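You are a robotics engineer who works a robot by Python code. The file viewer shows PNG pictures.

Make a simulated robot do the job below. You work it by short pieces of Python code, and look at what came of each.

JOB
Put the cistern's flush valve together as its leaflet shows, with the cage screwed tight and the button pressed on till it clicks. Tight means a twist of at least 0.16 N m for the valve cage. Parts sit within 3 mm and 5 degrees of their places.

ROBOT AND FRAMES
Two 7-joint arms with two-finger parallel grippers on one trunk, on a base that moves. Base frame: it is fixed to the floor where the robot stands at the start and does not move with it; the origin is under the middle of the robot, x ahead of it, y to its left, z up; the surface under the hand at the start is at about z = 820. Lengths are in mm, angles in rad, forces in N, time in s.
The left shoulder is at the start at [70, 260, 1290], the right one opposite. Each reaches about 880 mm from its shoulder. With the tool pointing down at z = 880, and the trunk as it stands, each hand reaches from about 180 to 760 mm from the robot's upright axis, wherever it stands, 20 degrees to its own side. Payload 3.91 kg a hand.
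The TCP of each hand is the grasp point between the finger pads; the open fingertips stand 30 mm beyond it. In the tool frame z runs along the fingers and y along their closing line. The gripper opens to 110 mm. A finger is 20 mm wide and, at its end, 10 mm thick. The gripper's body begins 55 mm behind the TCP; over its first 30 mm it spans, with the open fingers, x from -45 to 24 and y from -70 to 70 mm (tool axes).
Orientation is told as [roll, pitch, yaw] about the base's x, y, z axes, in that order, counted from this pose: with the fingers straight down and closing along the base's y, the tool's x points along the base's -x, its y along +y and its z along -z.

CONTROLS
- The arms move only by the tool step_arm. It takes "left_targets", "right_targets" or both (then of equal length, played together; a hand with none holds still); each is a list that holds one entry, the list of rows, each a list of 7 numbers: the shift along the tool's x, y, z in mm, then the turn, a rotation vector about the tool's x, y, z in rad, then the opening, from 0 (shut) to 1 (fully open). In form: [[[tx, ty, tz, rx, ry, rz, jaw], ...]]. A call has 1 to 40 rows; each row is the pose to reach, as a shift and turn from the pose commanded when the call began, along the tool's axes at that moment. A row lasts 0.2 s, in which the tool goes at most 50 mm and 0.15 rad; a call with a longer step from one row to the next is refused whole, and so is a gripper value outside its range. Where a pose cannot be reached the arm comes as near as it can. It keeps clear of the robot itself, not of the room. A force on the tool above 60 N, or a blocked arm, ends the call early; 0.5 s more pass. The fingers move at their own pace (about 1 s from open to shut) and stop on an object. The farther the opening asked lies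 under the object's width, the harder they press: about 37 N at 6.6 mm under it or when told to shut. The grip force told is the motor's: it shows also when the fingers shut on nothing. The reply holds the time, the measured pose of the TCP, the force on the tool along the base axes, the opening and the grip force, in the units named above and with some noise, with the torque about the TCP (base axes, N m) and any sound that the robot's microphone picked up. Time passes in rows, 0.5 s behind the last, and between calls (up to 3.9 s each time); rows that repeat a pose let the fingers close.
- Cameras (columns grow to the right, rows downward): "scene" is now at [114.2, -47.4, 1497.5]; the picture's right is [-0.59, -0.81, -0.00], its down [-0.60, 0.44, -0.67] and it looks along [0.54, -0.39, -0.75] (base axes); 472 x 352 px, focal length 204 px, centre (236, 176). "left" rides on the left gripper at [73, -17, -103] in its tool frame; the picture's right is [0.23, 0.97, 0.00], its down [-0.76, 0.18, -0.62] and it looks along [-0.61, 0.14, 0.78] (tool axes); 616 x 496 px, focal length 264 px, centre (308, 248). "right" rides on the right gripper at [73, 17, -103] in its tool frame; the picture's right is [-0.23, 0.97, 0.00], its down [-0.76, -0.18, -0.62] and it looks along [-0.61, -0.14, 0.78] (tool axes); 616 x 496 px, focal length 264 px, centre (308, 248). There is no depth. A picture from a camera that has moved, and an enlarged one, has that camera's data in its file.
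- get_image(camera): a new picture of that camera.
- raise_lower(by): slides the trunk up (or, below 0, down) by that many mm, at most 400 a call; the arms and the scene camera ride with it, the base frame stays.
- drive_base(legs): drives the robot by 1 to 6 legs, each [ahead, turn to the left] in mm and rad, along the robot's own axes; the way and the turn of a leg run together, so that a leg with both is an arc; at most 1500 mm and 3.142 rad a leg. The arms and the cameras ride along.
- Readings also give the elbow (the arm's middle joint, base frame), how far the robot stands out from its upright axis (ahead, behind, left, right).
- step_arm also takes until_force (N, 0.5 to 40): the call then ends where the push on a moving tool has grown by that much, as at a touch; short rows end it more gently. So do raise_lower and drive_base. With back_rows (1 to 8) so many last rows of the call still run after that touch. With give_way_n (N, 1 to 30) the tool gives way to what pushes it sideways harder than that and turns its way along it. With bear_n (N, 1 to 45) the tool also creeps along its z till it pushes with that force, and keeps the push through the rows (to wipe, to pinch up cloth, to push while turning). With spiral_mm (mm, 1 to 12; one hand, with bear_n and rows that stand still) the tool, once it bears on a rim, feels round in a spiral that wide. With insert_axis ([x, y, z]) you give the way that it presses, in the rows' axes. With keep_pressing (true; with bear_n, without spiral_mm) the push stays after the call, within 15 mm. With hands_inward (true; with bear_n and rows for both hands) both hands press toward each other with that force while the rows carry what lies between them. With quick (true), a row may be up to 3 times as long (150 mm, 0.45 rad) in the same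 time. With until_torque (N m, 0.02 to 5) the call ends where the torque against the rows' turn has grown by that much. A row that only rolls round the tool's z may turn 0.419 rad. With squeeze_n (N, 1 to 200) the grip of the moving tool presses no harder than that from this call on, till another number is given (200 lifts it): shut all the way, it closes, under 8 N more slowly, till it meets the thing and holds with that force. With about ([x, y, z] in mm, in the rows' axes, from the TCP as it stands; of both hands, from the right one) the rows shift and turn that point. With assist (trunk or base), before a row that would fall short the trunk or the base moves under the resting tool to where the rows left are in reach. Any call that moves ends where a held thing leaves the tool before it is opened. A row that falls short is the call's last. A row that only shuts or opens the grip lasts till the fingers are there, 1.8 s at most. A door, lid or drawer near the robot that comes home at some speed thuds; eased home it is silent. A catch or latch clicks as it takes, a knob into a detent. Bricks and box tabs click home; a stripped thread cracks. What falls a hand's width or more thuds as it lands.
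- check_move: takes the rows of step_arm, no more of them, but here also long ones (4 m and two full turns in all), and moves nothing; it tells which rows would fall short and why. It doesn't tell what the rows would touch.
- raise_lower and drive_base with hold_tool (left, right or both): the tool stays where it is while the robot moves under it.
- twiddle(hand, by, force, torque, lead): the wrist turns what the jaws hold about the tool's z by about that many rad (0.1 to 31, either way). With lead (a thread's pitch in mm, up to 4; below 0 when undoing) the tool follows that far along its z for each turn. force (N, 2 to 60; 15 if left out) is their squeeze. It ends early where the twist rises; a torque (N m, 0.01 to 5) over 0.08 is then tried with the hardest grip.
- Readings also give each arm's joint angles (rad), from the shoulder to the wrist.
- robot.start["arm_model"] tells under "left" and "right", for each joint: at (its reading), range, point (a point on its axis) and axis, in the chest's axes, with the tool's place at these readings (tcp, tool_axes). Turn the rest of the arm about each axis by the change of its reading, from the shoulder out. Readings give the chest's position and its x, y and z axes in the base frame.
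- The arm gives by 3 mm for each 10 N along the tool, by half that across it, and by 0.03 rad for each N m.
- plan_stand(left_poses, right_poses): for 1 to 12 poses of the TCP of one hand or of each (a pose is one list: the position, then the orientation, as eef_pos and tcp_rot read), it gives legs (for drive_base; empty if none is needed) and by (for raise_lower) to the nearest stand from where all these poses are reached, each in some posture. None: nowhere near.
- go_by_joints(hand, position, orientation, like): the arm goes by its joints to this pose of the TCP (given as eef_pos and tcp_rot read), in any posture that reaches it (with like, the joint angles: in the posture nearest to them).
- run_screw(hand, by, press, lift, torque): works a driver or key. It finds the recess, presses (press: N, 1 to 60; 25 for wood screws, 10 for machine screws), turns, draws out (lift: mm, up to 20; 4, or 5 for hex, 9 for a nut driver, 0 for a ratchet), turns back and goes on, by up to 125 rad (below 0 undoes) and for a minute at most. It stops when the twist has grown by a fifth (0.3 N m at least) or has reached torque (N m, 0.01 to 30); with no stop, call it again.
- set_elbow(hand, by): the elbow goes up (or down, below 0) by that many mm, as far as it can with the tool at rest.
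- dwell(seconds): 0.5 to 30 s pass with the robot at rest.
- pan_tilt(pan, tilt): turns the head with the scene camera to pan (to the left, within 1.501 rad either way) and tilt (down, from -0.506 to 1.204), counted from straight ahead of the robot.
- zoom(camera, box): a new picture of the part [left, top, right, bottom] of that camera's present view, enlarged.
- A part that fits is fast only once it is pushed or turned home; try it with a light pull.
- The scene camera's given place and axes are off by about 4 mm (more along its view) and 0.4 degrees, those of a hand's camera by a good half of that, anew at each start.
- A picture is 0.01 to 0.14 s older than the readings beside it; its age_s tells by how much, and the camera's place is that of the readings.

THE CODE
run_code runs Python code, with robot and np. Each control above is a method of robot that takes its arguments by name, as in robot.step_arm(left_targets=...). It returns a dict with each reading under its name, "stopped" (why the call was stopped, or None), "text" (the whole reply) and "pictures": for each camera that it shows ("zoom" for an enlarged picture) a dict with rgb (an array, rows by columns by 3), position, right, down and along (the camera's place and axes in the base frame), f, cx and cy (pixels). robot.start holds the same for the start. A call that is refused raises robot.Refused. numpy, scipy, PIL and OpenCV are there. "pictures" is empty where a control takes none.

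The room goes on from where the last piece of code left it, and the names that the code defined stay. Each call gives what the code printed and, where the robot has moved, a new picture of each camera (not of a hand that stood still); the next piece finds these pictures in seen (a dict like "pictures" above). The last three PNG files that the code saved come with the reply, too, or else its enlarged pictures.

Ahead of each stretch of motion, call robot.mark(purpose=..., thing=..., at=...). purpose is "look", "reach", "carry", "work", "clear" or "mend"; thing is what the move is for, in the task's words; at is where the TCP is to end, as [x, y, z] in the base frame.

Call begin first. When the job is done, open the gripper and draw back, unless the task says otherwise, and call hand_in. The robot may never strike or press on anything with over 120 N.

Request:
begin()

```text
The code runs in /workdir/runs/start0.
t: 0.0
left_eef_pos: [530.6, -5.4, 1185.2]
left_tcp_rot: [0.0, 0.001, -0.001]
left_wrist_force: [-0.2, -0.4, 0.2]
left_wrist_torque: [-0.01, 0.01, 0.0]
left_opening: 110.0
left_grasp_force: 0.2
left_joint angles: [2.358, -0.182, -2.379, 1.508, -0.618, 0.822, -2.937]
left_elbow: [343.7, 171.4, 1535.0]
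right_eef_pos: [438.3, -456.3, 1193.2]
right_tcp_rot: [0.001, 0.0, 0.0]
right_wrist_force: [-0.1, -0.2, 1.0]
right_wrist_torque: [-0.01, 0.02, -0.01]
right_opening: 110.0
right_grasp_force: 0.1
right_joint angles: [-0.447, 2.309, 0.403, 1.953, -1.148, 0.539, 2.388]
right_elbow: [209.7, -530.0, 1517.3]
trunk travel left (down, up): [-800.0, 140.0]
robot x, y, heading: [-1.8, -0.3, 0.004]
stands out: [580.0, 284.0, 326.0, 616.0]
chest position: [-0.3, -0.2, 1289.6]
chest axes: [[1.0, 0.0, -0.0002], [0.0, 1.0, 0.0002], [0.0002, -0.0002, 1.0]]
head pan, tilt: [-0.634, 0.843]
at 0 s; pictures: scene, right, left
```

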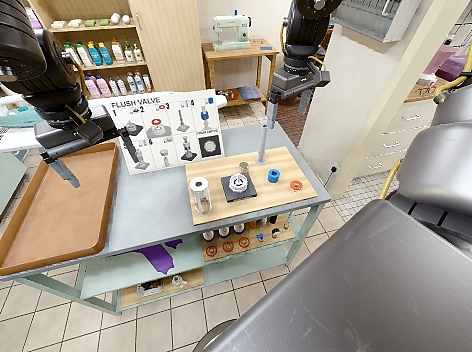

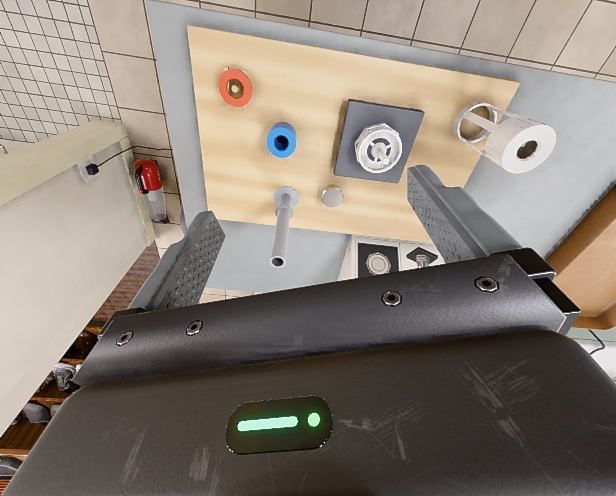

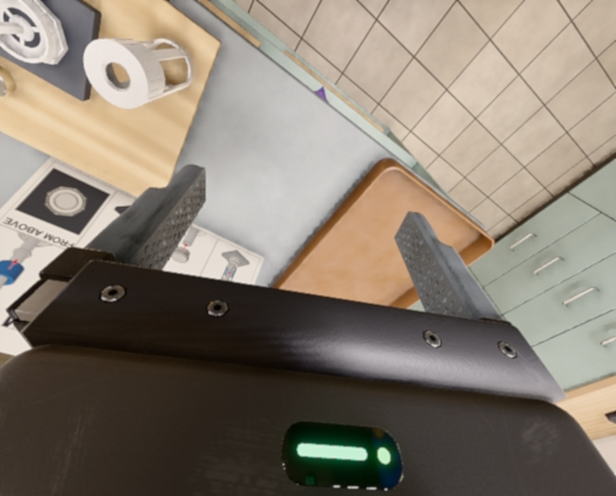

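```python
from PIL import Image
def save(p,name,scale=1):
    im=Image.fromarray(np.asarray(p['rgb']).astype(np.uint8))
    if scale!=1: im=im.resize((int(im.width*scale),int(im.height*scale)),Image.LANCZOS)
    im.save(name)
r=robot.zoom(camera='scene',box=[100,85,230,180]); print(r['text']); p=r['pictures']['zoom']; print(p['rgb'].shape); save(p,'a.png',2)
r=robot.zoom(camera='scene',box=[100,88,170,140]); save(r['pictures']['zoom'],'b.png',2)
r=robot.zoom(camera='scene',box=[160,88,230,140]); save(r['pictures']['zoom'],'c.png',2)
print(robot.start.keys())
```

```text
3.63 times; it has an f, cx and cy of its own
(352, 472, 3)
dict_keys(['stopped', 'text', 't', 'left_eef_pos', 'left_tcp_rot', 'left_wrist_force', 'left_wrist_torque', 'left_opening', 'left_grasp_force', 'left_joint angles', 'left_elbow', 'right_eef_pos', 'right_tcp_rot', 'right_wrist_force', 'right_wrist_torque', 'right_opening', 'right_grasp_force', 'right_joint angles', 'right_elbow', 'trunk travel left (down, up)', 'robot x, y, heading', 'stands out', 'chest position', 'chest axes', 'head pan, tilt', 'pictures', 'arm_model'])
at 0 s; pictures: a.png, b.png, c.png
```

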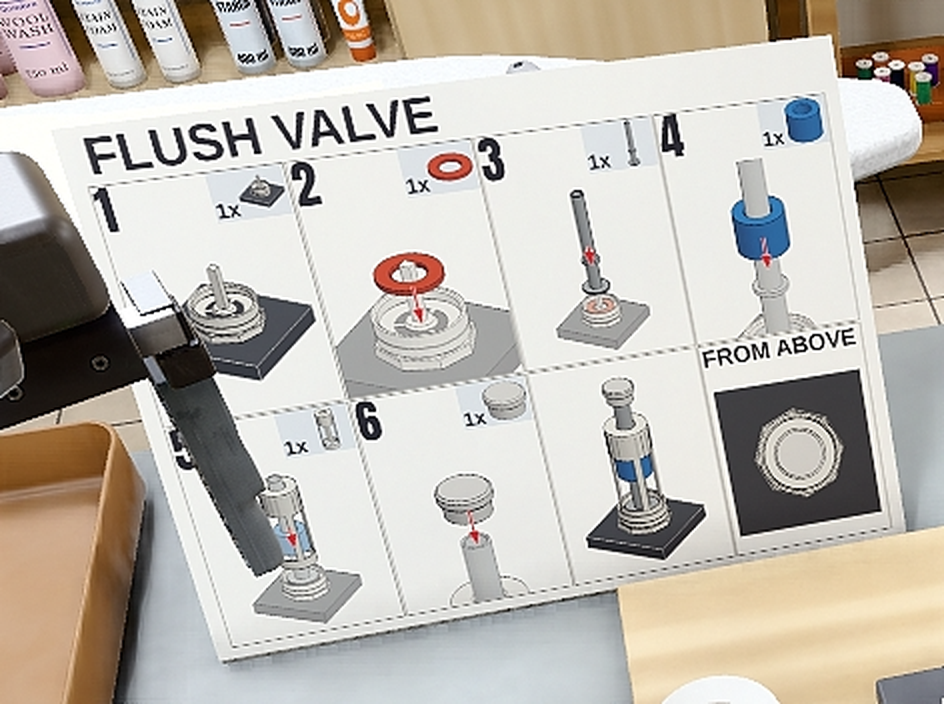

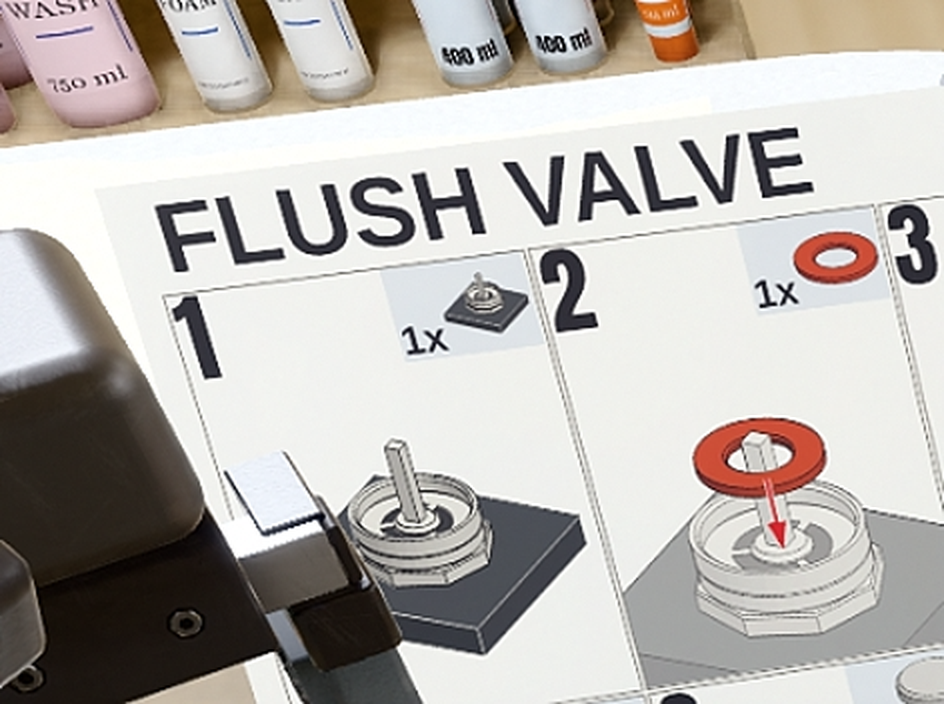

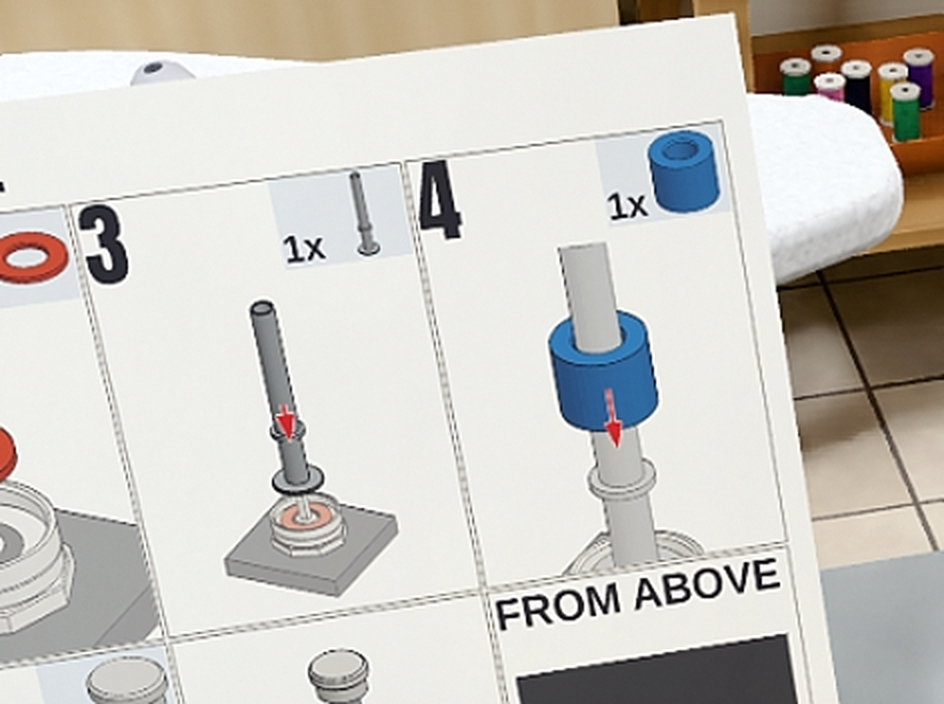

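```python
r=robot.zoom(camera='scene',box=[120,135,175,176]); save(r['pictures']['zoom'],'a.png',2)
r=robot.zoom(camera='scene',box=[168,126,228,171]); save(r['pictures']['zoom'],'b.png',2)
r=robot.zoom(camera='scene',box=[180,115,320,225]); save(r['pictures']['zoom'],'c.png',2)
```

```text
at 0 s; pictures: a.png, b.png, c.png
```

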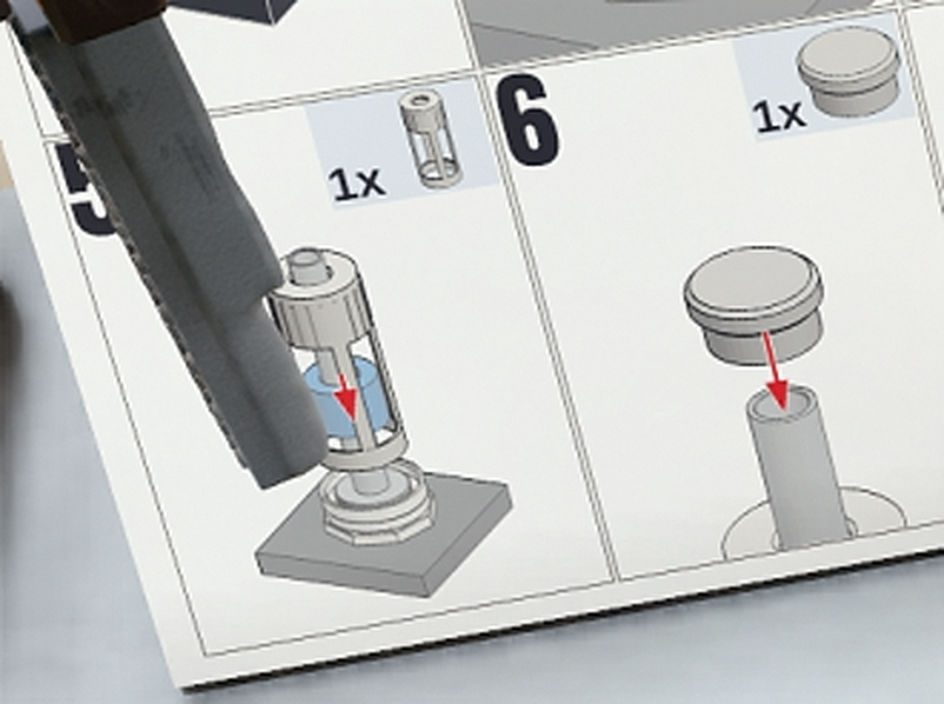

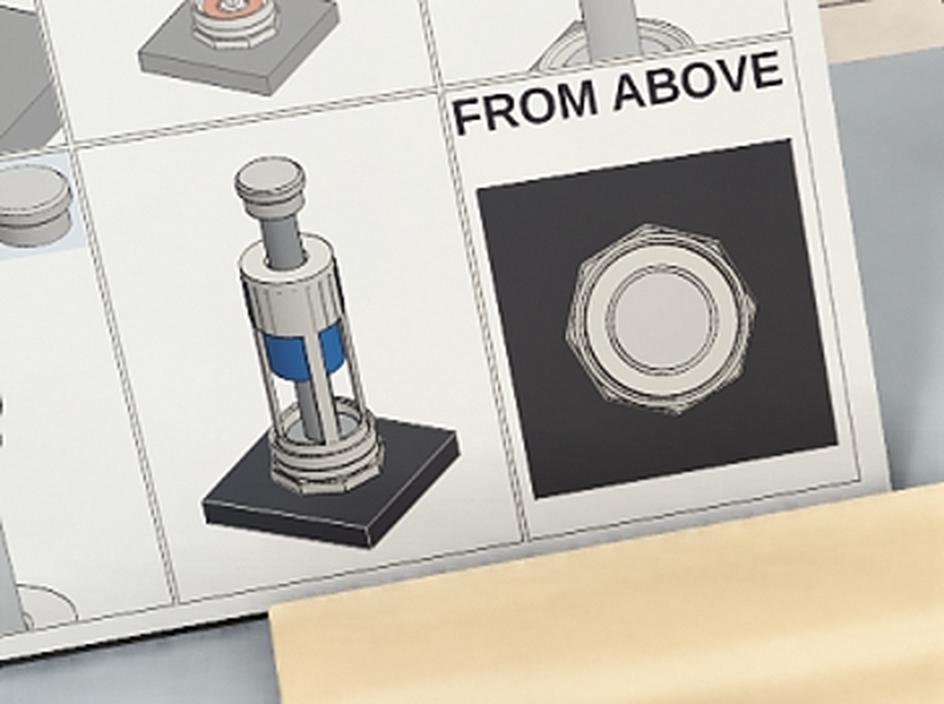

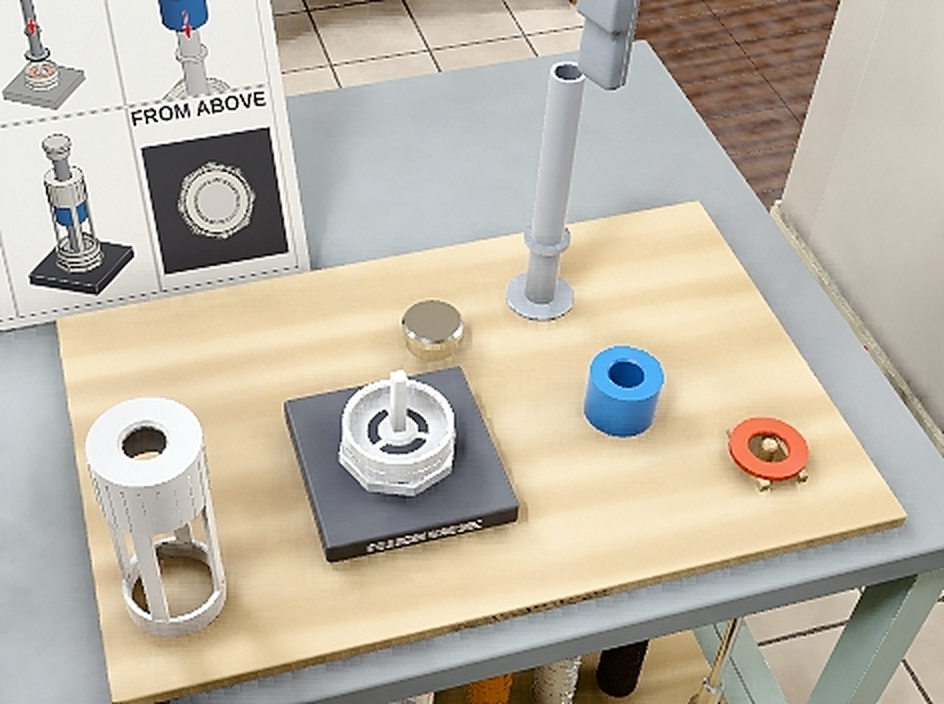

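```python
Z={}
def zm(cam,box,key,name=None,scale=2):
    r=robot.zoom(camera=cam,box=box); p=r['pictures']['zoom']; Z[key]=p
    if name: save(p,name,scale)
    return p
p=zm('scene',[275,168,315,198],'s_seal','a.png'); print({k:v for k,v in p.items() if k!='rgb'})
zm('scene',[215,166,265,204],'s_base','b.png')
p=zm('right',[200,55,275,115],'r_seal','c.png',1.5); print({k:v for k,v in p.items() if k!='rgb'}, p['rgb'].shape)
```

```text
{'position': array([ 114.2,  -47.4, 1497.5]), 'right': array([-5.921e-01, -8.059e-01, -1.000e-04]), 'down': array([-0.6016,  0.4421, -0.6653]), 'along': array([ 0.5362, -0.3938, -0.7466]), 'f': 2391.7, 'cx': -456.3, 'cy': 93.9, 'age_s': 0.037}
{'position': array([ 364.4, -439.2, 1295.2]), 'right': array([ 2.258e-01,  9.742e-01, -6.000e-04]), 'down': array([ 0.7622, -0.1763,  0.6229]), 'along': array([ 0.6068, -0.1411, -0.7822]), 'f': 2168.5, 'cx': 887.0, 'cy': 1586.8, 'age_s': 0.043} (496, 616, 3)
at 0 s; pictures: a.png, b.png, c.png
```

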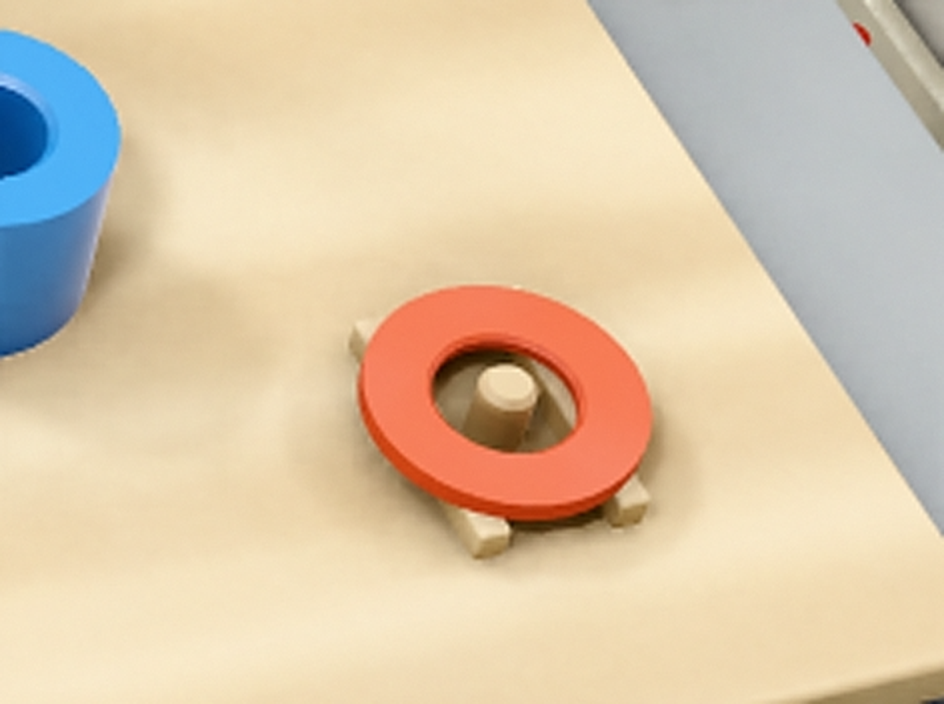

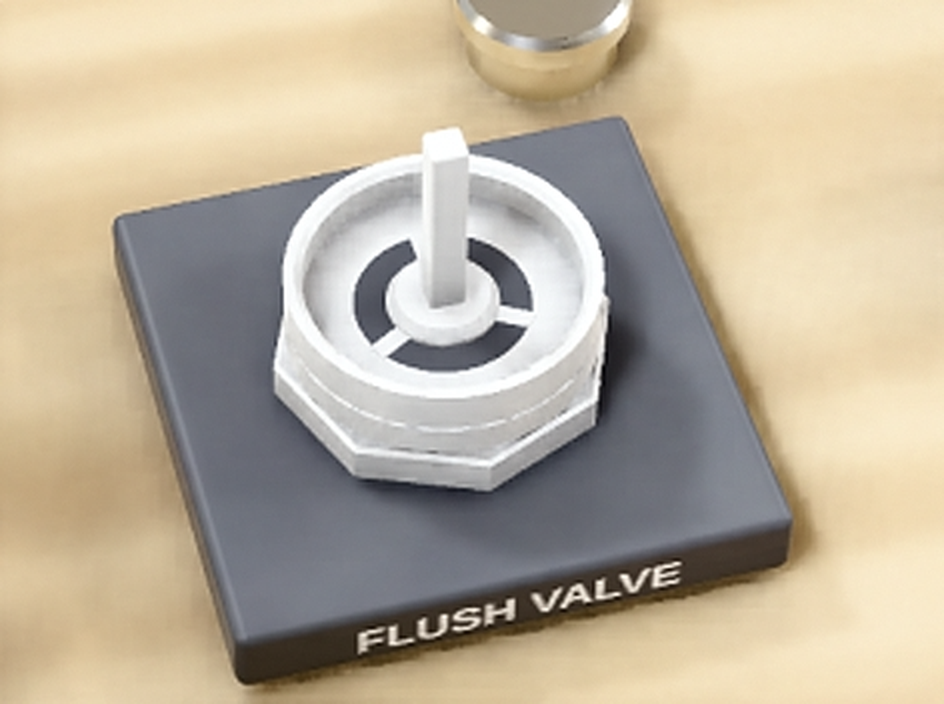

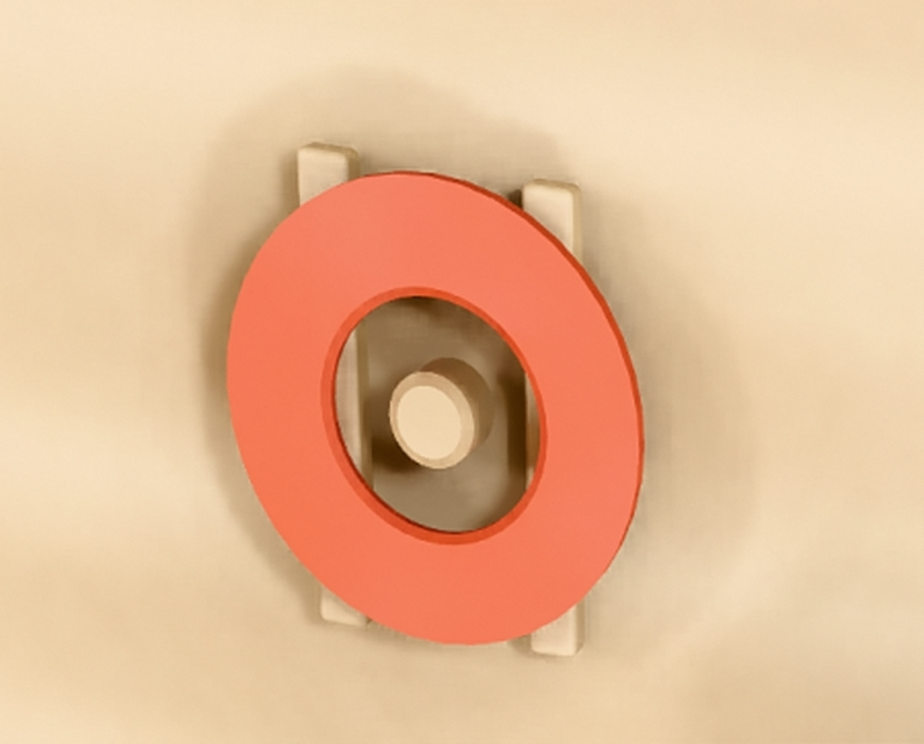

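```python
zm('right',[325,95,435,185],'r_base','a.png',1.5)
zm('right',[240,110,355,215],'r_mid','b.png',1.5)
zm('right',[440,90,565,190],'r_cage','c.png',1.5)
```

```text
at 0 s; pictures: a.png, b.png, c.png
```

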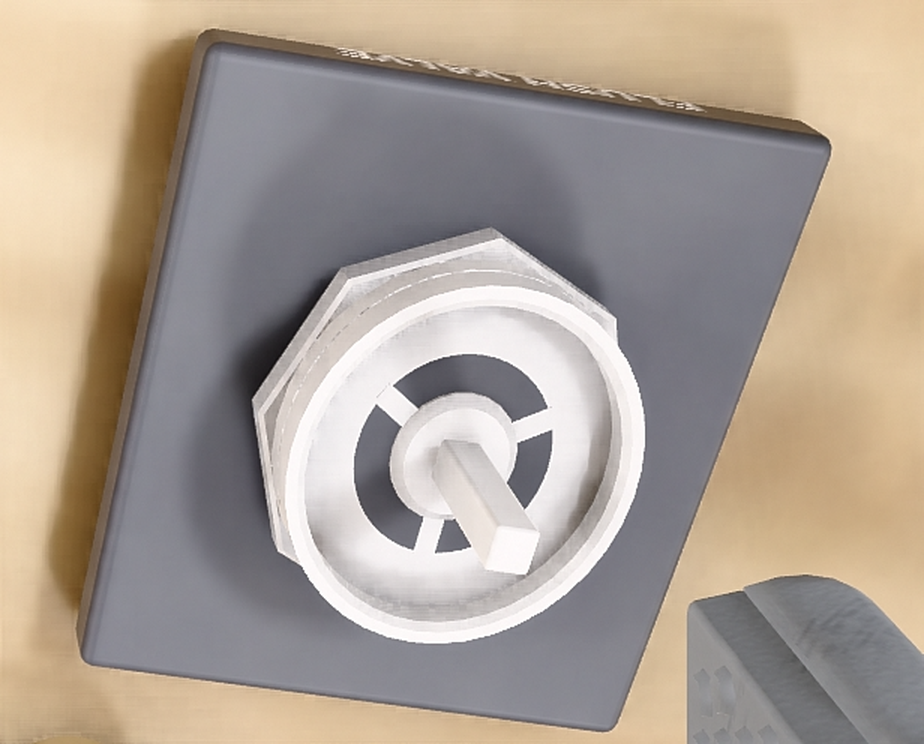

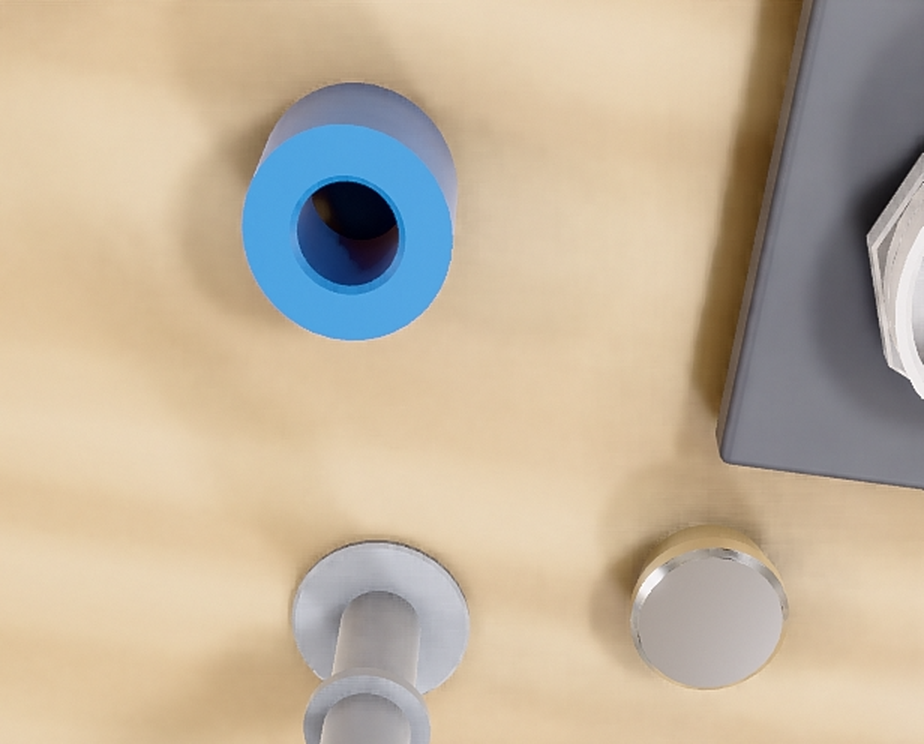

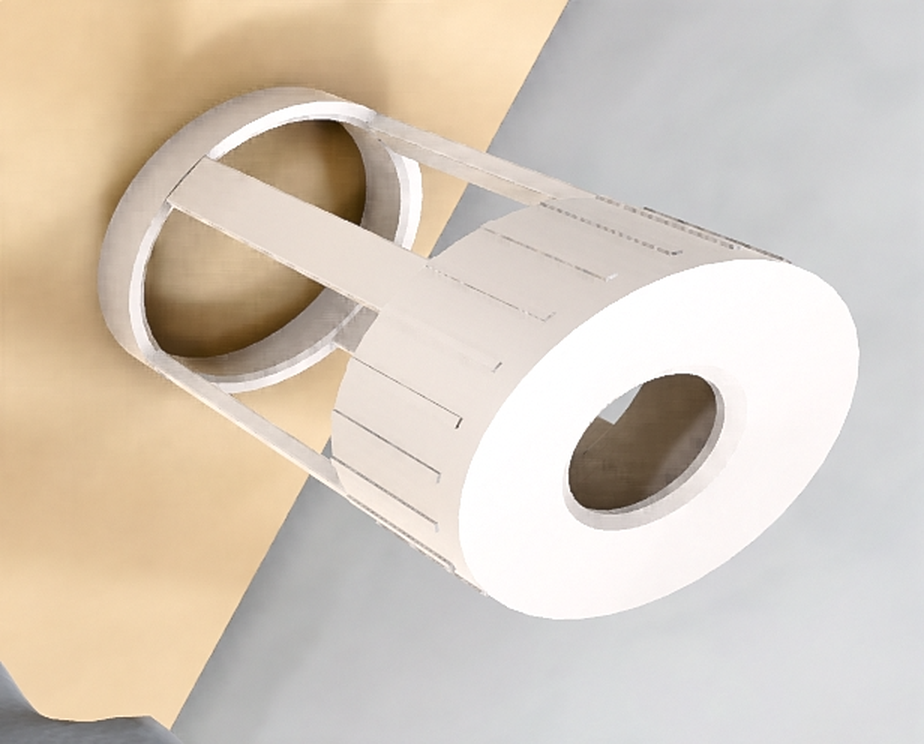

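```python
zm('right',[230,175,350,275],'r_tube','a.png',1.5)
zm('scene',[225,120,305,187],'s_mid','b.png',2)
zm('scene',[172,172,232,218],'s_cage','c.png',2)
```

```text
at 0 s; pictures: a.png, b.png, c.png
```

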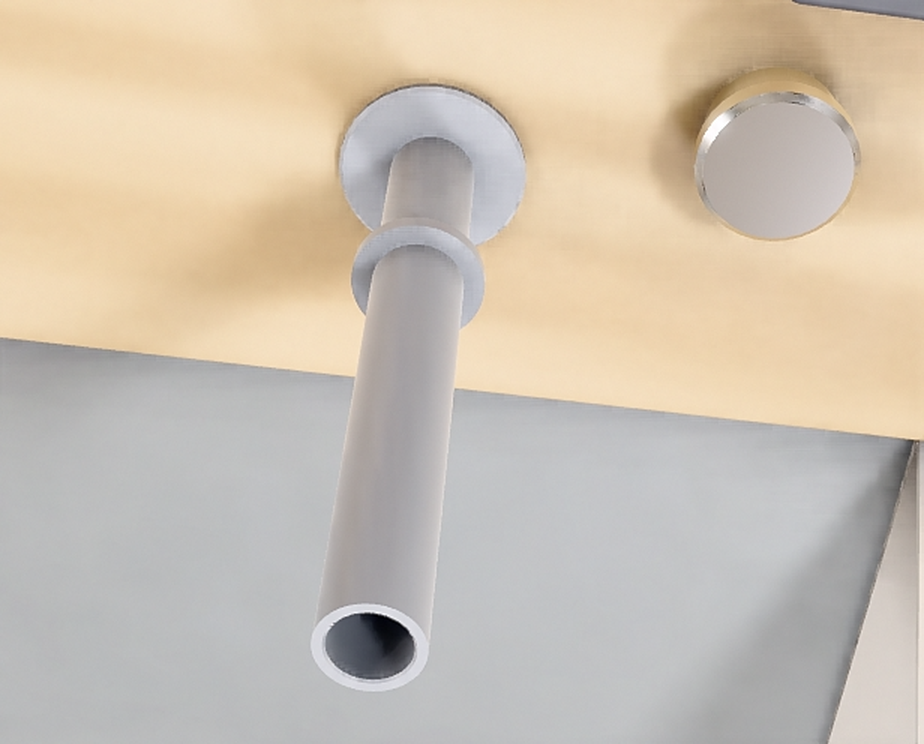

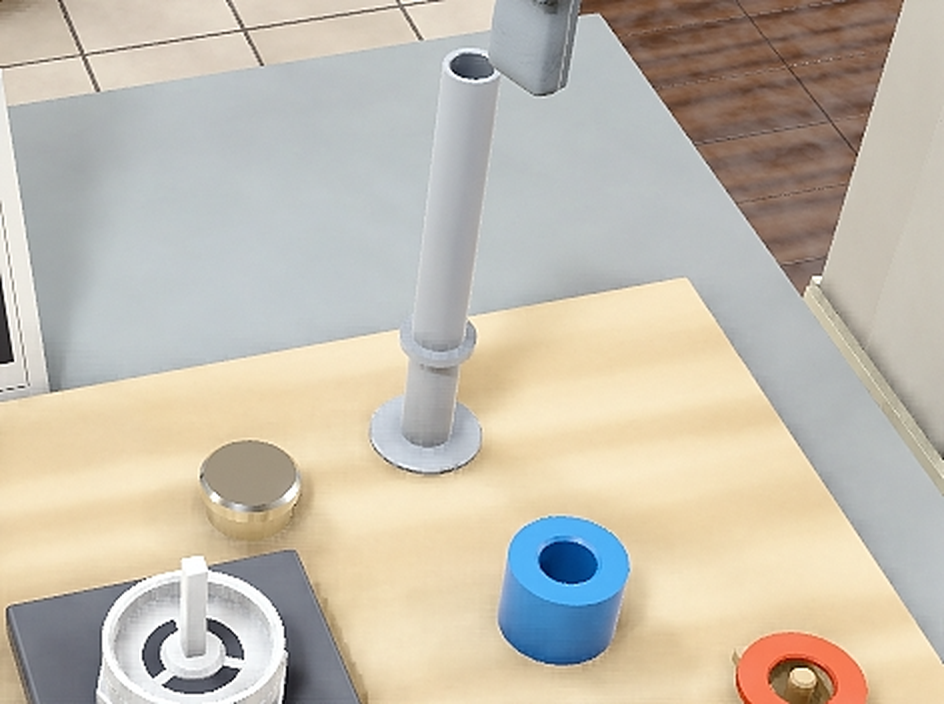

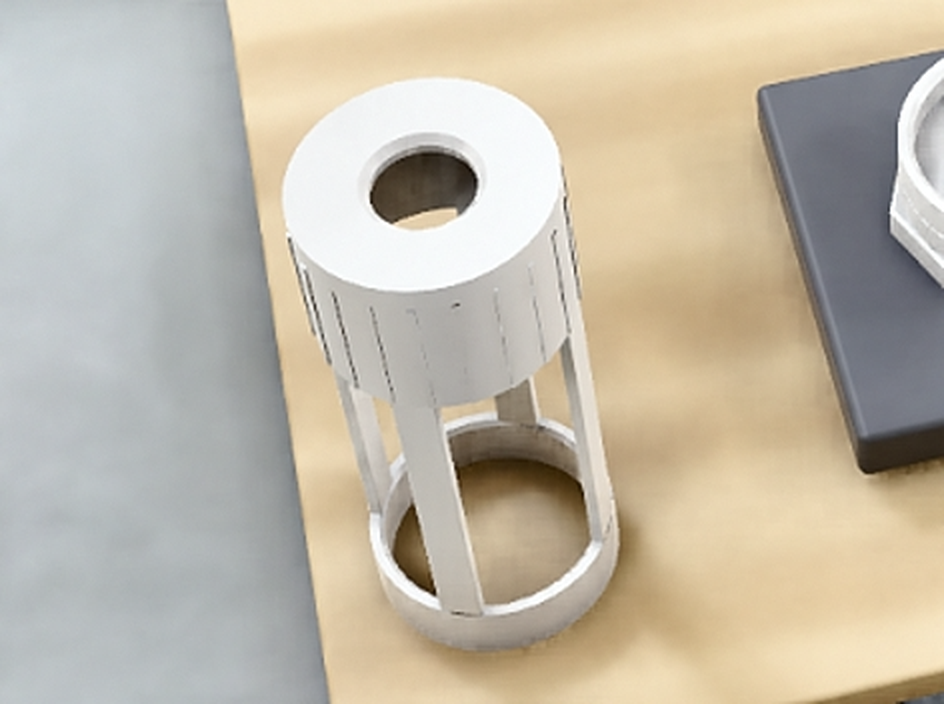

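```python
def ray(p,u,v,s=1):
    u=(u+0.5)/s-0.5 if False else u/s; v=v/s
    d=np.array(p['right'])*(u-p['cx'])/p['f']+np.array(p['down'])*(v-p['cy'])/p['f']+np.array(p['along'])
    return np.array(p['position'],float), d/np.linalg.norm(d)
def tri(*rays):
    A=np.zeros((3,3));b=np.zeros(3)
    for o,d in rays:
        M=np.eye(3)-np.outer(d,d);A+=M;b+=M@o
    x=np.linalg.solve(A,b)
    return x,[round(float(np.linalg.norm(np.cross(x-o,d))),1) for o,d in rays]
def onz(p,u,v,z,s=1):
    o,d=ray(p,u,v,s); return o+d*(z-o[2])/d[2]
def proj(p,X,s=1):
    X=np.atleast_2d(X)-np.array(p['position']); zc=X@np.array(p['along'])
    return np.c_[(X@np.array(p['right']))/zc*p['f']+p['cx'],(X@np.array(p['down']))/zc*p['f']+p['cy']]*s
np.set_printoptions(precision=2,suppress=True)
print('peg',tri(ray(Z['s_seal'],507,386,2),ray(Z['r_seal'],430,422,1.5)))
print('seal',tri(ray(Z['s_seal'],506,394,2),ray(Z['r_seal'],433,413,1.5)))
print('pin top',tri(ray(Z['s_base'],445,143,2),ray(Z['r_base'],513,551,1.5)))
print('rim',tri(ray(Z['s_base'],444,273,2),ray(Z['r_base'],464,465,1.5)))
print('seat',tri(ray(Z['s_base'],442,302,2),ray(Z['r_base'],453,454,1.5)))
print('float',tri(ray(Z['s_mid'],568,561,2),ray(Z['r_mid'],348,235,1.5)))
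print('button',tri(ray(Z['s_mid'],250,472,2),ray(Z['r_mid'],709,621,1.5)))
print('tube top',tri(ray(Z['s_mid'],471,66,2),ray(Z['r_tube'],370,647,1.5)))
print('tube foot',tri(ray(Z['s_mid'],426,432,2),ray(Z['r_tube'],433,169,1.5)))
print('cage',tri(ray(Z['s_cage'],422,182,2),ray(Z['r_cage'],655,446,1.5)))
print('plate c',tri(ray(Z['s_base'],117,218,2),ray(Z['r_base'],612,727,1.5)),tri(ray(Z['s_base'],622,119,2),ray(Z['r_base'],86,660,1.5)),tri(ray(Z['s_base'],788,522,2),ray(Z['r_base'],213,48,1.5)),tri(ray(Z['s_base'],240,645,2),ray(Z['r_base'],828,146,1.5)))
zm('left',[0,0,200,160],'l_all','a.png',1.5)
zm('left',[70,15,200,120],'l_cage','b.png',1.5)
zm('left',[0,0,100,80],'l_base','c.png',1.5)
```

```text
peg (array([ 395.  , -556.78,  854.  ]), [2.4, 2.4])
seal (array([ 394.39, -556.38,  852.67]), [2.3, 2.3])
pin top (array([ 524.13, -362.2 ,  928.63]), [1.9, 1.9])
rim (array([ 523.05, -361.87,  888.91]), [2.2, 2.2])
seat (array([ 524.15, -361.96,  878.58]), [1.8, 1.8])
float (array([ 477.39, -507.8 ,  879.63]), [0.7, 0.7])
button (array([ 596.94, -446.83,  865.62]), [2.4, 2.4])
tube top (array([ 579.37, -528.55, 1040.04]), [2.7, 2.7])
tube foot (array([ 583.32, -531.53,  852.08]), [1.0, 1.0])
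cage (array([ 530.64, -203.03,  974.1 ]), [3.6, 3.6])
plate c (array([ 599.49, -328.18,  857.81]), [3.0, 3.0]) (array([ 555.41, -436.24,  861.82]), [1.2, 1.2]) (array([ 449.2 , -395.67,  856.28]), [0.2, 0.2]) (array([ 492.64, -286.45,  852.53]), [1.5, 1.5])
at 0 s; pictures: a.png, b.png, c.png
```

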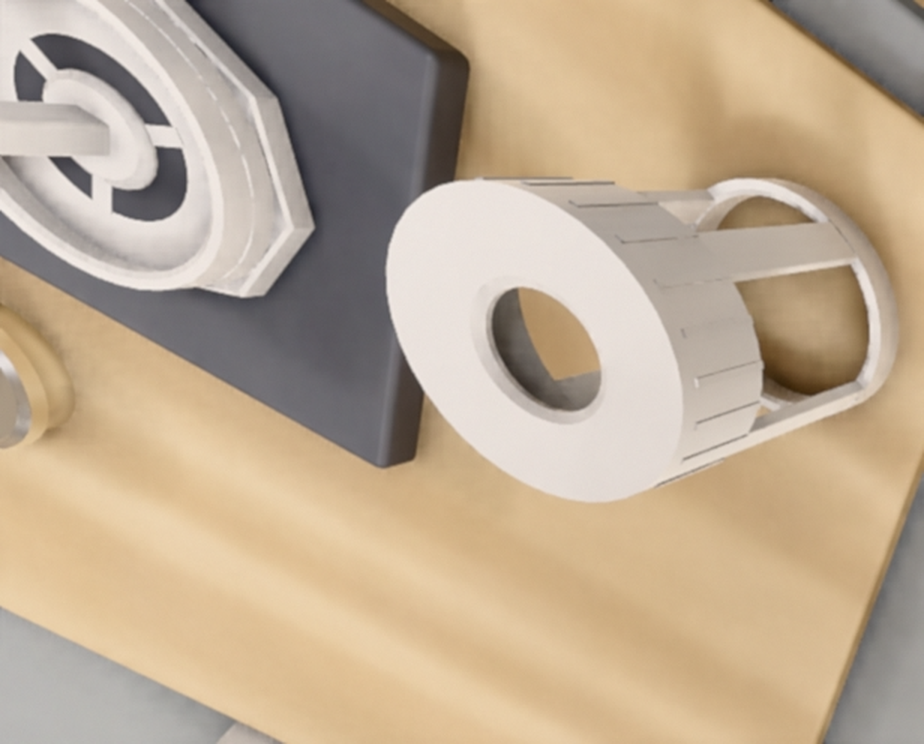

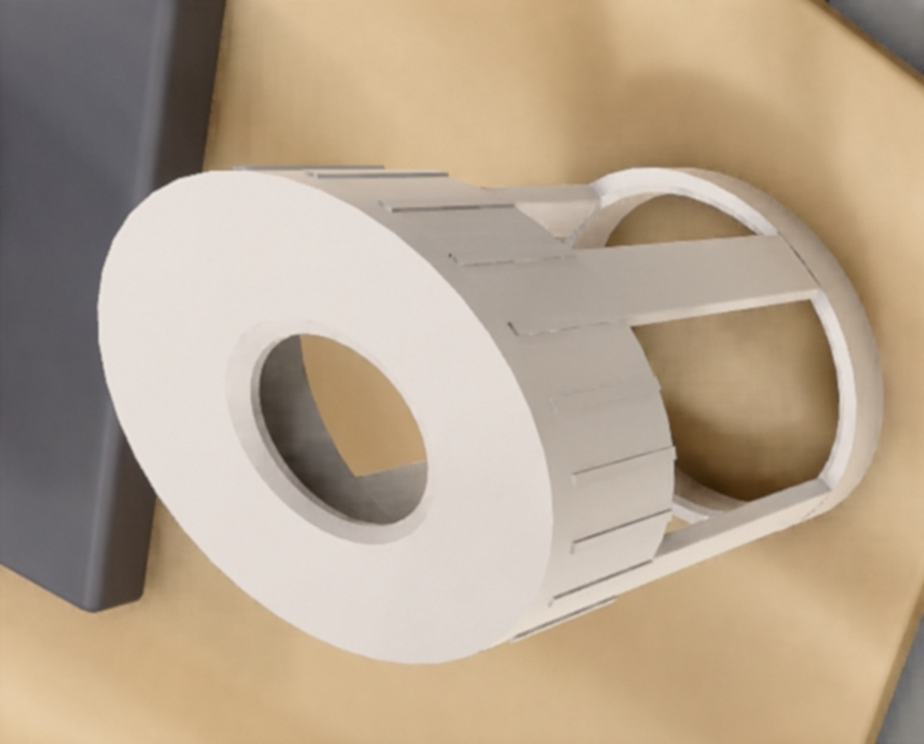

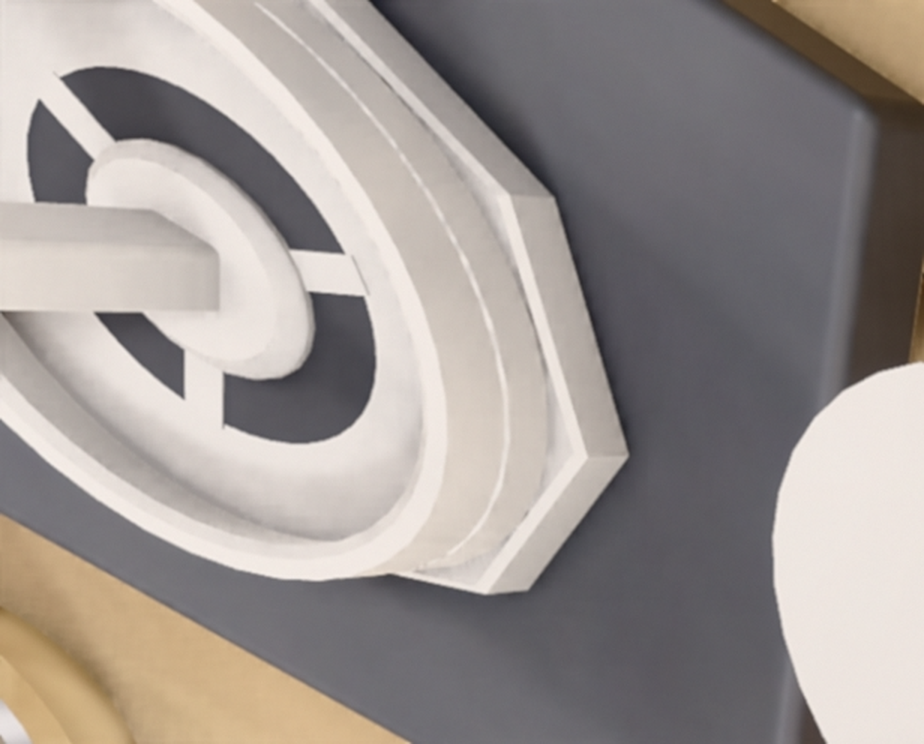

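```python
print('cage LR',tri(ray(Z['l_cage'],327,431,1.5),ray(Z['r_cage'],655,446,1.5)))
print('cage LS',tri(ray(Z['l_cage'],327,431,1.5),ray(Z['s_cage'],422,182,2)))
print('seat LR',tri(ray(Z['l_base'],203,255,1.5),ray(Z['r_base'],453,454,1.5)))
print('seat LS',tri(ray(Z['l_base'],203,255,1.5),ray(Z['s_base'],442,302,2)))
print('plate LR',tri(ray(Z['l_all'],383,464,1.5),ray(Z['r_base'],612,727,1.5)),tri(ray(Z['l_all'],437,54,1.5),ray(Z['r_base'],828,146,1.5)))
def circfit(P):
    P=np.array(P)[:,:2]; A=np.c_[2*P,np.ones(len(P))]; s=np.linalg.lstsq(A,(P**2).sum(1),rcond=None)[0]
    r=np.sqrt(s[2]+s[0]**2+s[1]**2); return s[:2],round(r,2),round(float(np.std(np.linalg.norm(P-s[:2],axis=1))),2)
def cz(key,pts,z,s):
    return circfit([onz(Z[key],u,v,z,s) for u,v in pts])
print('seal o',cz('r_seal',[(227,365),(400,172),(638,440),(470,644),(300,205),(570,258),(590,580),(290,555)],848,1.5))
print('seal i',cz('r_seal',[(335,390),(420,297),(539,430),(460,531)],847,1.5))
print('rim o',cz('r_base',[(284,490),(490,285),(645,430),(437,644)],885,1.5))
print('rim i',cz('r_base',[(302,490),(490,304),(628,432),(440,626)],885,1.5))
print('hub',cz('r_base',[(390,463),(463,393),(516,447),(445,519)],875,1.5))
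print('hole',cz('r_base',[(354,467),(468,354),(553,438),(438,553)],873,1.5))
print('float',cz('r_mid',[(243,225),(343,125),(453,237),(355,341)],875,1.5),cz('r_mid',[(298,232),(346,181),(398,235),(350,286)],874,1.5))
print('button',cz('r_mid',[(631,620),(713,543),(788,612),(707,689)],860,1.5))
print('tube',cz('r_tube',[(310,646),(370,603),(430,648),(370,692)],1035,1.5),cz('r_tube',[(324,646),(370,613),(415,648),(370,680)],1035,1.5),cz('r_tube',[(341,165),(430,87),(526,170),(490,235)],843,1.5))
print('cage',cz('r_cage',[(458,520),(760,259),(859,350),(565,619),(560,341),(750,543)],970,1.5))
print('cage foot',cz('r_cage',[(98,285),(160,145),(295,87),(125,345)],840,1.5))
```

```text
cage LR (array([ 529.49, -203.76,  971.99]), [1.5, 1.5])
cage LS (array([ 529.41, -200.23,  980.52]), [0.7, 0.7])
seat LR (array([ 526.02, -361.63,  871.73]), [1.0, 1.0])
seat LS (array([ 527.54, -362.07,  874.34]), [1.8, 1.8])
plate LR (array([ 601.73, -327.49,  849.9 ]), [1.2, 1.2]) (array([ 492.72, -286.09,  849.09]), [0.6, 0.6])
seal o (array([ 396.99, -556.45]), np.float64(24.13), 0.28)
seal i (array([ 397.15, -556.14]), np.float64(12.0), 0.03)
rim o (array([ 523.96, -362.34]), np.float64(33.13), 0.01)
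rim i (array([ 523.75, -362.17]), np.float64(29.81), 0.11)
hub (array([ 524.27, -362.16]), np.float64(11.82), 0.0)
hole (array([ 524.88, -361.74]), np.float64(18.74), 0.0)
float (array([ 479.63, -508.32]), np.float64(22.88), 0.01) (array([ 479.42, -508.38]), np.float64(11.03), 0.12)
button (array([ 596.49, -447.45]), np.float64(20.53), 0.33)
tube (array([ 580.43, -530.44]), np.float64(10.57), 0.03) (array([ 580.09, -530.44]), np.float64(7.98), 0.05) (array([ 587.32, -533.81]), np.float64(23.41), 0.22)
cage (array([ 529.31, -202.5 ]), np.float64(29.18), 0.03)
cage foot (array([ 524.45, -208.84]), np.float64(27.83), 0.02)
at 0 s; pictures: none, as the robot has not moved
```

```python
from scipy.ndimage import map_coordinates, gaussian_filter
from scipy.optimize import least_squares
from scipy.spatial.transform import Rotation as Rot
from PIL import ImageDraw
def circ3(c,z,r,th): return np.c_[c[0]+r*np.cos(th),c[1]+r*np.sin(th),np.full(len(th),z)]
def edges(p,c,z,r,w=2.5,n=120,keep=None,sign=0,iters=2,ming=2.0):
    img=gaussian_filter(np.asarray(p['rgb']).astype(float),(0.7,0.7,0)); H,W=img.shape[:2]
    for it in range(iters):
        th=np.linspace(0,2*np.pi,n,endpoint=False)
        U=proj(p,circ3(c,z,r,th)); T=proj(p,circ3(c,z,r,th+1e-3))-U; N=np.c_[T[:,1],-T[:,0]]; N/=np.linalg.norm(N,axis=1)[:,None]
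        if ((U-U.mean(0))*N).sum()<0: N=-N
        t=np.arange(-w-.5,w+.51,0.25); out=[]
        for u,nn in zip(U,N):
            if not(4<u[0]<W-4 and 4<u[1]<H-4): continue
            if keep is not None and not keep(u): continue
            q=u+t[:,None]*nn
            pr=np.stack([map_coordinates(img[...,k],[q[:,1]-.5,q[:,0]-.5],order=1) for k in range(3)],1)
            d=pr[4:]-pr[:-4]; g=np.linalg.norm(d,axis=1) if sign==0 else sign*d.sum(1)/1.7
            i=int(np.argmax(g))
            if 0<i<len(g)-1 and g[i]>ming:
                lo,hi=max(0,i-3),min(len(g),i+4); ww=np.clip(g[lo:hi]-0.7*g[i],0,None)
                out.append(u+nn*(ww*t[2:-2][lo:hi]).sum()/ww.sum())
        out=np.array(out); P=np.array([onz(p,a,b,z) for a,b in out])
        m=np.ones(len(P),bool)
        for k in range(4):
            c2,r2,sd=circfit(P[m]); e=np.abs(np.linalg.norm(P[:,:2]-c2,axis=1)-r2); m=e<max(2.5*1.48*np.median(e),0.04)
        c,r=c2,r2
    return out[m],c,r,sd
OBS=[]
def addc(key,cam,pts,s,z,names,w=2.5,keep=None,sign=0,auto=True):
    p=Z[key]; c,r,_=cz(key,pts,z,s)
    if auto:
        E,c,r,sd=edges(p,c,z,r,w=w,keep=(None if keep is None else (lambda u:keep(u*s))),sign=sign)
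    else: E=np.array(pts)/s; sd=0
    OBS.append(dict(key=key,cam=cam,E=E,names=names,kind='c')); print(key,names,len(E),c,r,sd)
def show(key,name,s=1.5,extra=None):
    im=Image.fromarray(np.asarray(Z[key]['rgb']).astype(np.uint8)); im=im.resize((int(im.width*s),int(im.height*s)),Image.LANCZOS); d=ImageDraw.Draw(im)
    for o in OBS:
        if o['key']==key:
            for u,v in o['E']*s: d.ellipse([u-1,v-1,u+1,v+1],fill=(0,255,0))
    if extra is not None:
        for u,v in extra*s: d.ellipse([u-1,v-1,u+1,v+1],fill=(255,0,255))
    if name: im.save(name)
    return im
N_=lambda part,zz,rr:(part+'x',part+'y',zz,rr)
addc('r_seal','right',[(227,365),(400,174),(636,440),(470,644),(300,205),(590,580),(290,555)],1.5,842,N_('se','sez','ser'),keep=lambda u:(u[1]-413)>(u[0]-433)*0.9-120)
addc('s_seal','scene',[(362,375),(480,286),(651,410),(530,506)],2,842,N_('se','sez','ser'))
addc('r_base','right',[(284,490),(490,285),(645,430),(437,644)],1.5,882,N_('b','rimz','rimr'),sign=-1)
addc('s_base','scene',[(283,275),(444,152),(604,272),(444,396)],2,882,N_('b','rimz','rimr'),sign=-1)
addc('l_base','left',[(200,0),(330,150),(447,420),(400,555),(310,580),(100,485),(10,388)],1.5,882,N_('b','rimz','rimr'),sign=-1,w=4)
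addc('r_base','right',[(354,467),(468,354),(553,438),(438,553)],1.5,871,N_('b','seatz','holer'),sign=1,ming=20)
addc('s_base','scene',[(353,304),(533,304),(443,372),(400,244),(490,246)],2,871,N_('b','seatz','holer'),sign=1,ming=20)
addc('l_base','left',[(27,150),(105,66),(270,160),(376,360),(305,443),(140,360)],1.5,871,N_('b','seatz','holer'),sign=1,ming=15,w=4)
addc('r_mid','right',[(243,225),(343,125),(453,237),(355,341)],1.5,868,N_('f','fz','fr'))
addc('s_mid','scene',[(507,559),(566,516),(631,563),(572,606)],2,868,N_('f','fz','fr'))
addc('r_mid','right',[(268,138),(300,98),(352,83),(405,98),(445,145)],1.5,830,N_('f','z0','fr'),keep=lambda u:u[1]<150)
addc('s_mid','scene',[(499,620),(520,652),(560,663),(598,653),(616,627)],2,830,N_('f','z0','fr'),keep=lambda u:u[1]>628)
addc('r_tube','right',[(310,646),(370,603),(430,648),(370,692)],1.5,1022,N_('t','tz','tr'),sign=-1)
addc('s_mid','scene',[(442,64),(470,48),(500,68),(472,85)],2,1022,N_('t','tz','tr'),auto=False)
addc('r_tube','right',[(324,646),(370,613),(415,648),(370,680)],1.5,1022,N_('t','tz','tri'),sign=1)
addc('s_mid','scene',[(449,65),(470,53),(494,68),(472,80)],2,1022,N_('t','tz','tri'),sign=1,w=1.5,keep=lambda u:u[0]<487 or u[1]>70)
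addc('r_tube','right',[(341,165),(430,87),(526,170),(490,235)],1.5,833,N_('t','tfz','tfr'),keep=lambda u:u[1]<225,w=1.5)
addc('s_mid','scene',[(371,431),(482,433),(426,470),(395,401),(460,402)],2,833,N_('t','tfz','tfr'),keep=lambda u:u[1]<440 and abs(u[0]-430)>30,w=1.5)
addc('r_cage','right',[(458,520),(760,259),(859,350),(565,619),(560,341),(750,543)],1.5,972,N_('c','cz','cr'),sign=-1)
addc('l_cage','left',[(98,300),(220,171),(553,510),(420,663),(430,262),(200,545)],1.5,972,N_('c','cz','cr'))
addc('s_cage','scene',[(282,195),(430,77),(561,170),(410,291)],2,972,N_('c','cz','cr'))
addc('r_cage','right',[(98,285),(160,145),(295,87),(125,345)],1.5,830,N_('c','z0','cfr'),keep=lambda u:u[0]+0.6*u[1]<350)
addc('s_cage','scene',[(382,590),(420,633),(485,651),(570,626),(617,560)],2,830,N_('c','z0','cfr'),keep=lambda u:u[1]>580)
addc('l_cage','left',[(720,178),(800,229),(865,325),(884,410),(862,480)],1.5,830,N_('c','z0','cfr'),keep=lambda u:u[0]>740 and u[1]<480)
def mosaic(keys,name,s=1):
    ims=[show(k,None,s*616/Z[k]['rgb'].shape[1]) for k in keys]; W=int(616*s);H=int(496*s)
    M=Image.new('RGB',(W*2,H*((len(ims)+1)//2)))
    for i,im in enumerate(ims): M.paste(im,(W*(i%2),H*(i//2)))
    M.save(name)
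mosaic(['r_seal','r_base','r_mid','r_tube'],'a.png');mosaic(['s_seal','s_base','s_mid','s_cage'],'b.png');mosaic(['r_cage','l_cage','l_base'],'c.png')
```

```text
r_seal ('sex', 'sey', 'sez', 'ser') 69 [ 397.66 -557.88] 24.43 0.03
s_seal ('sex', 'sey', 'sez', 'ser') 110 [ 397.18 -566.47] 25.09 0.06
r_base ('bx', 'by', 'rimz', 'rimr') 118 [ 525.19 -361.66] 33.25 0.06
s_base ('bx', 'by', 'rimz', 'rimr') 103 [ 530.4  -365.23] 34.43 0.07
l_base ('bx', 'by', 'rimz', 'rimr') 61 [ 527.74 -361.86] 33.6 0.05
Traceback (most recent call last):
  File "code8", line 52, in <module>
    addc('r_base','right',[(354,467),(468,354),(553,438),(438,553)],1.5,871,N_('b','seatz','holer'),sign=1,ming=20)
    ~~~~^^^^^^^^^^^^^^^^^^^^^^^^^^^^^^^^^^^^^^^^^^^^^^^^^^^^^^^^^^^^^^^^^^^^^^^^^^^^^^^^^^^^^^^^^^^^^^^^^^^^^^^^^^^
TypeError: addc() got an unexpected keyword argument 'ming'
at 0 s; pictures: none, as the robot has not moved
```

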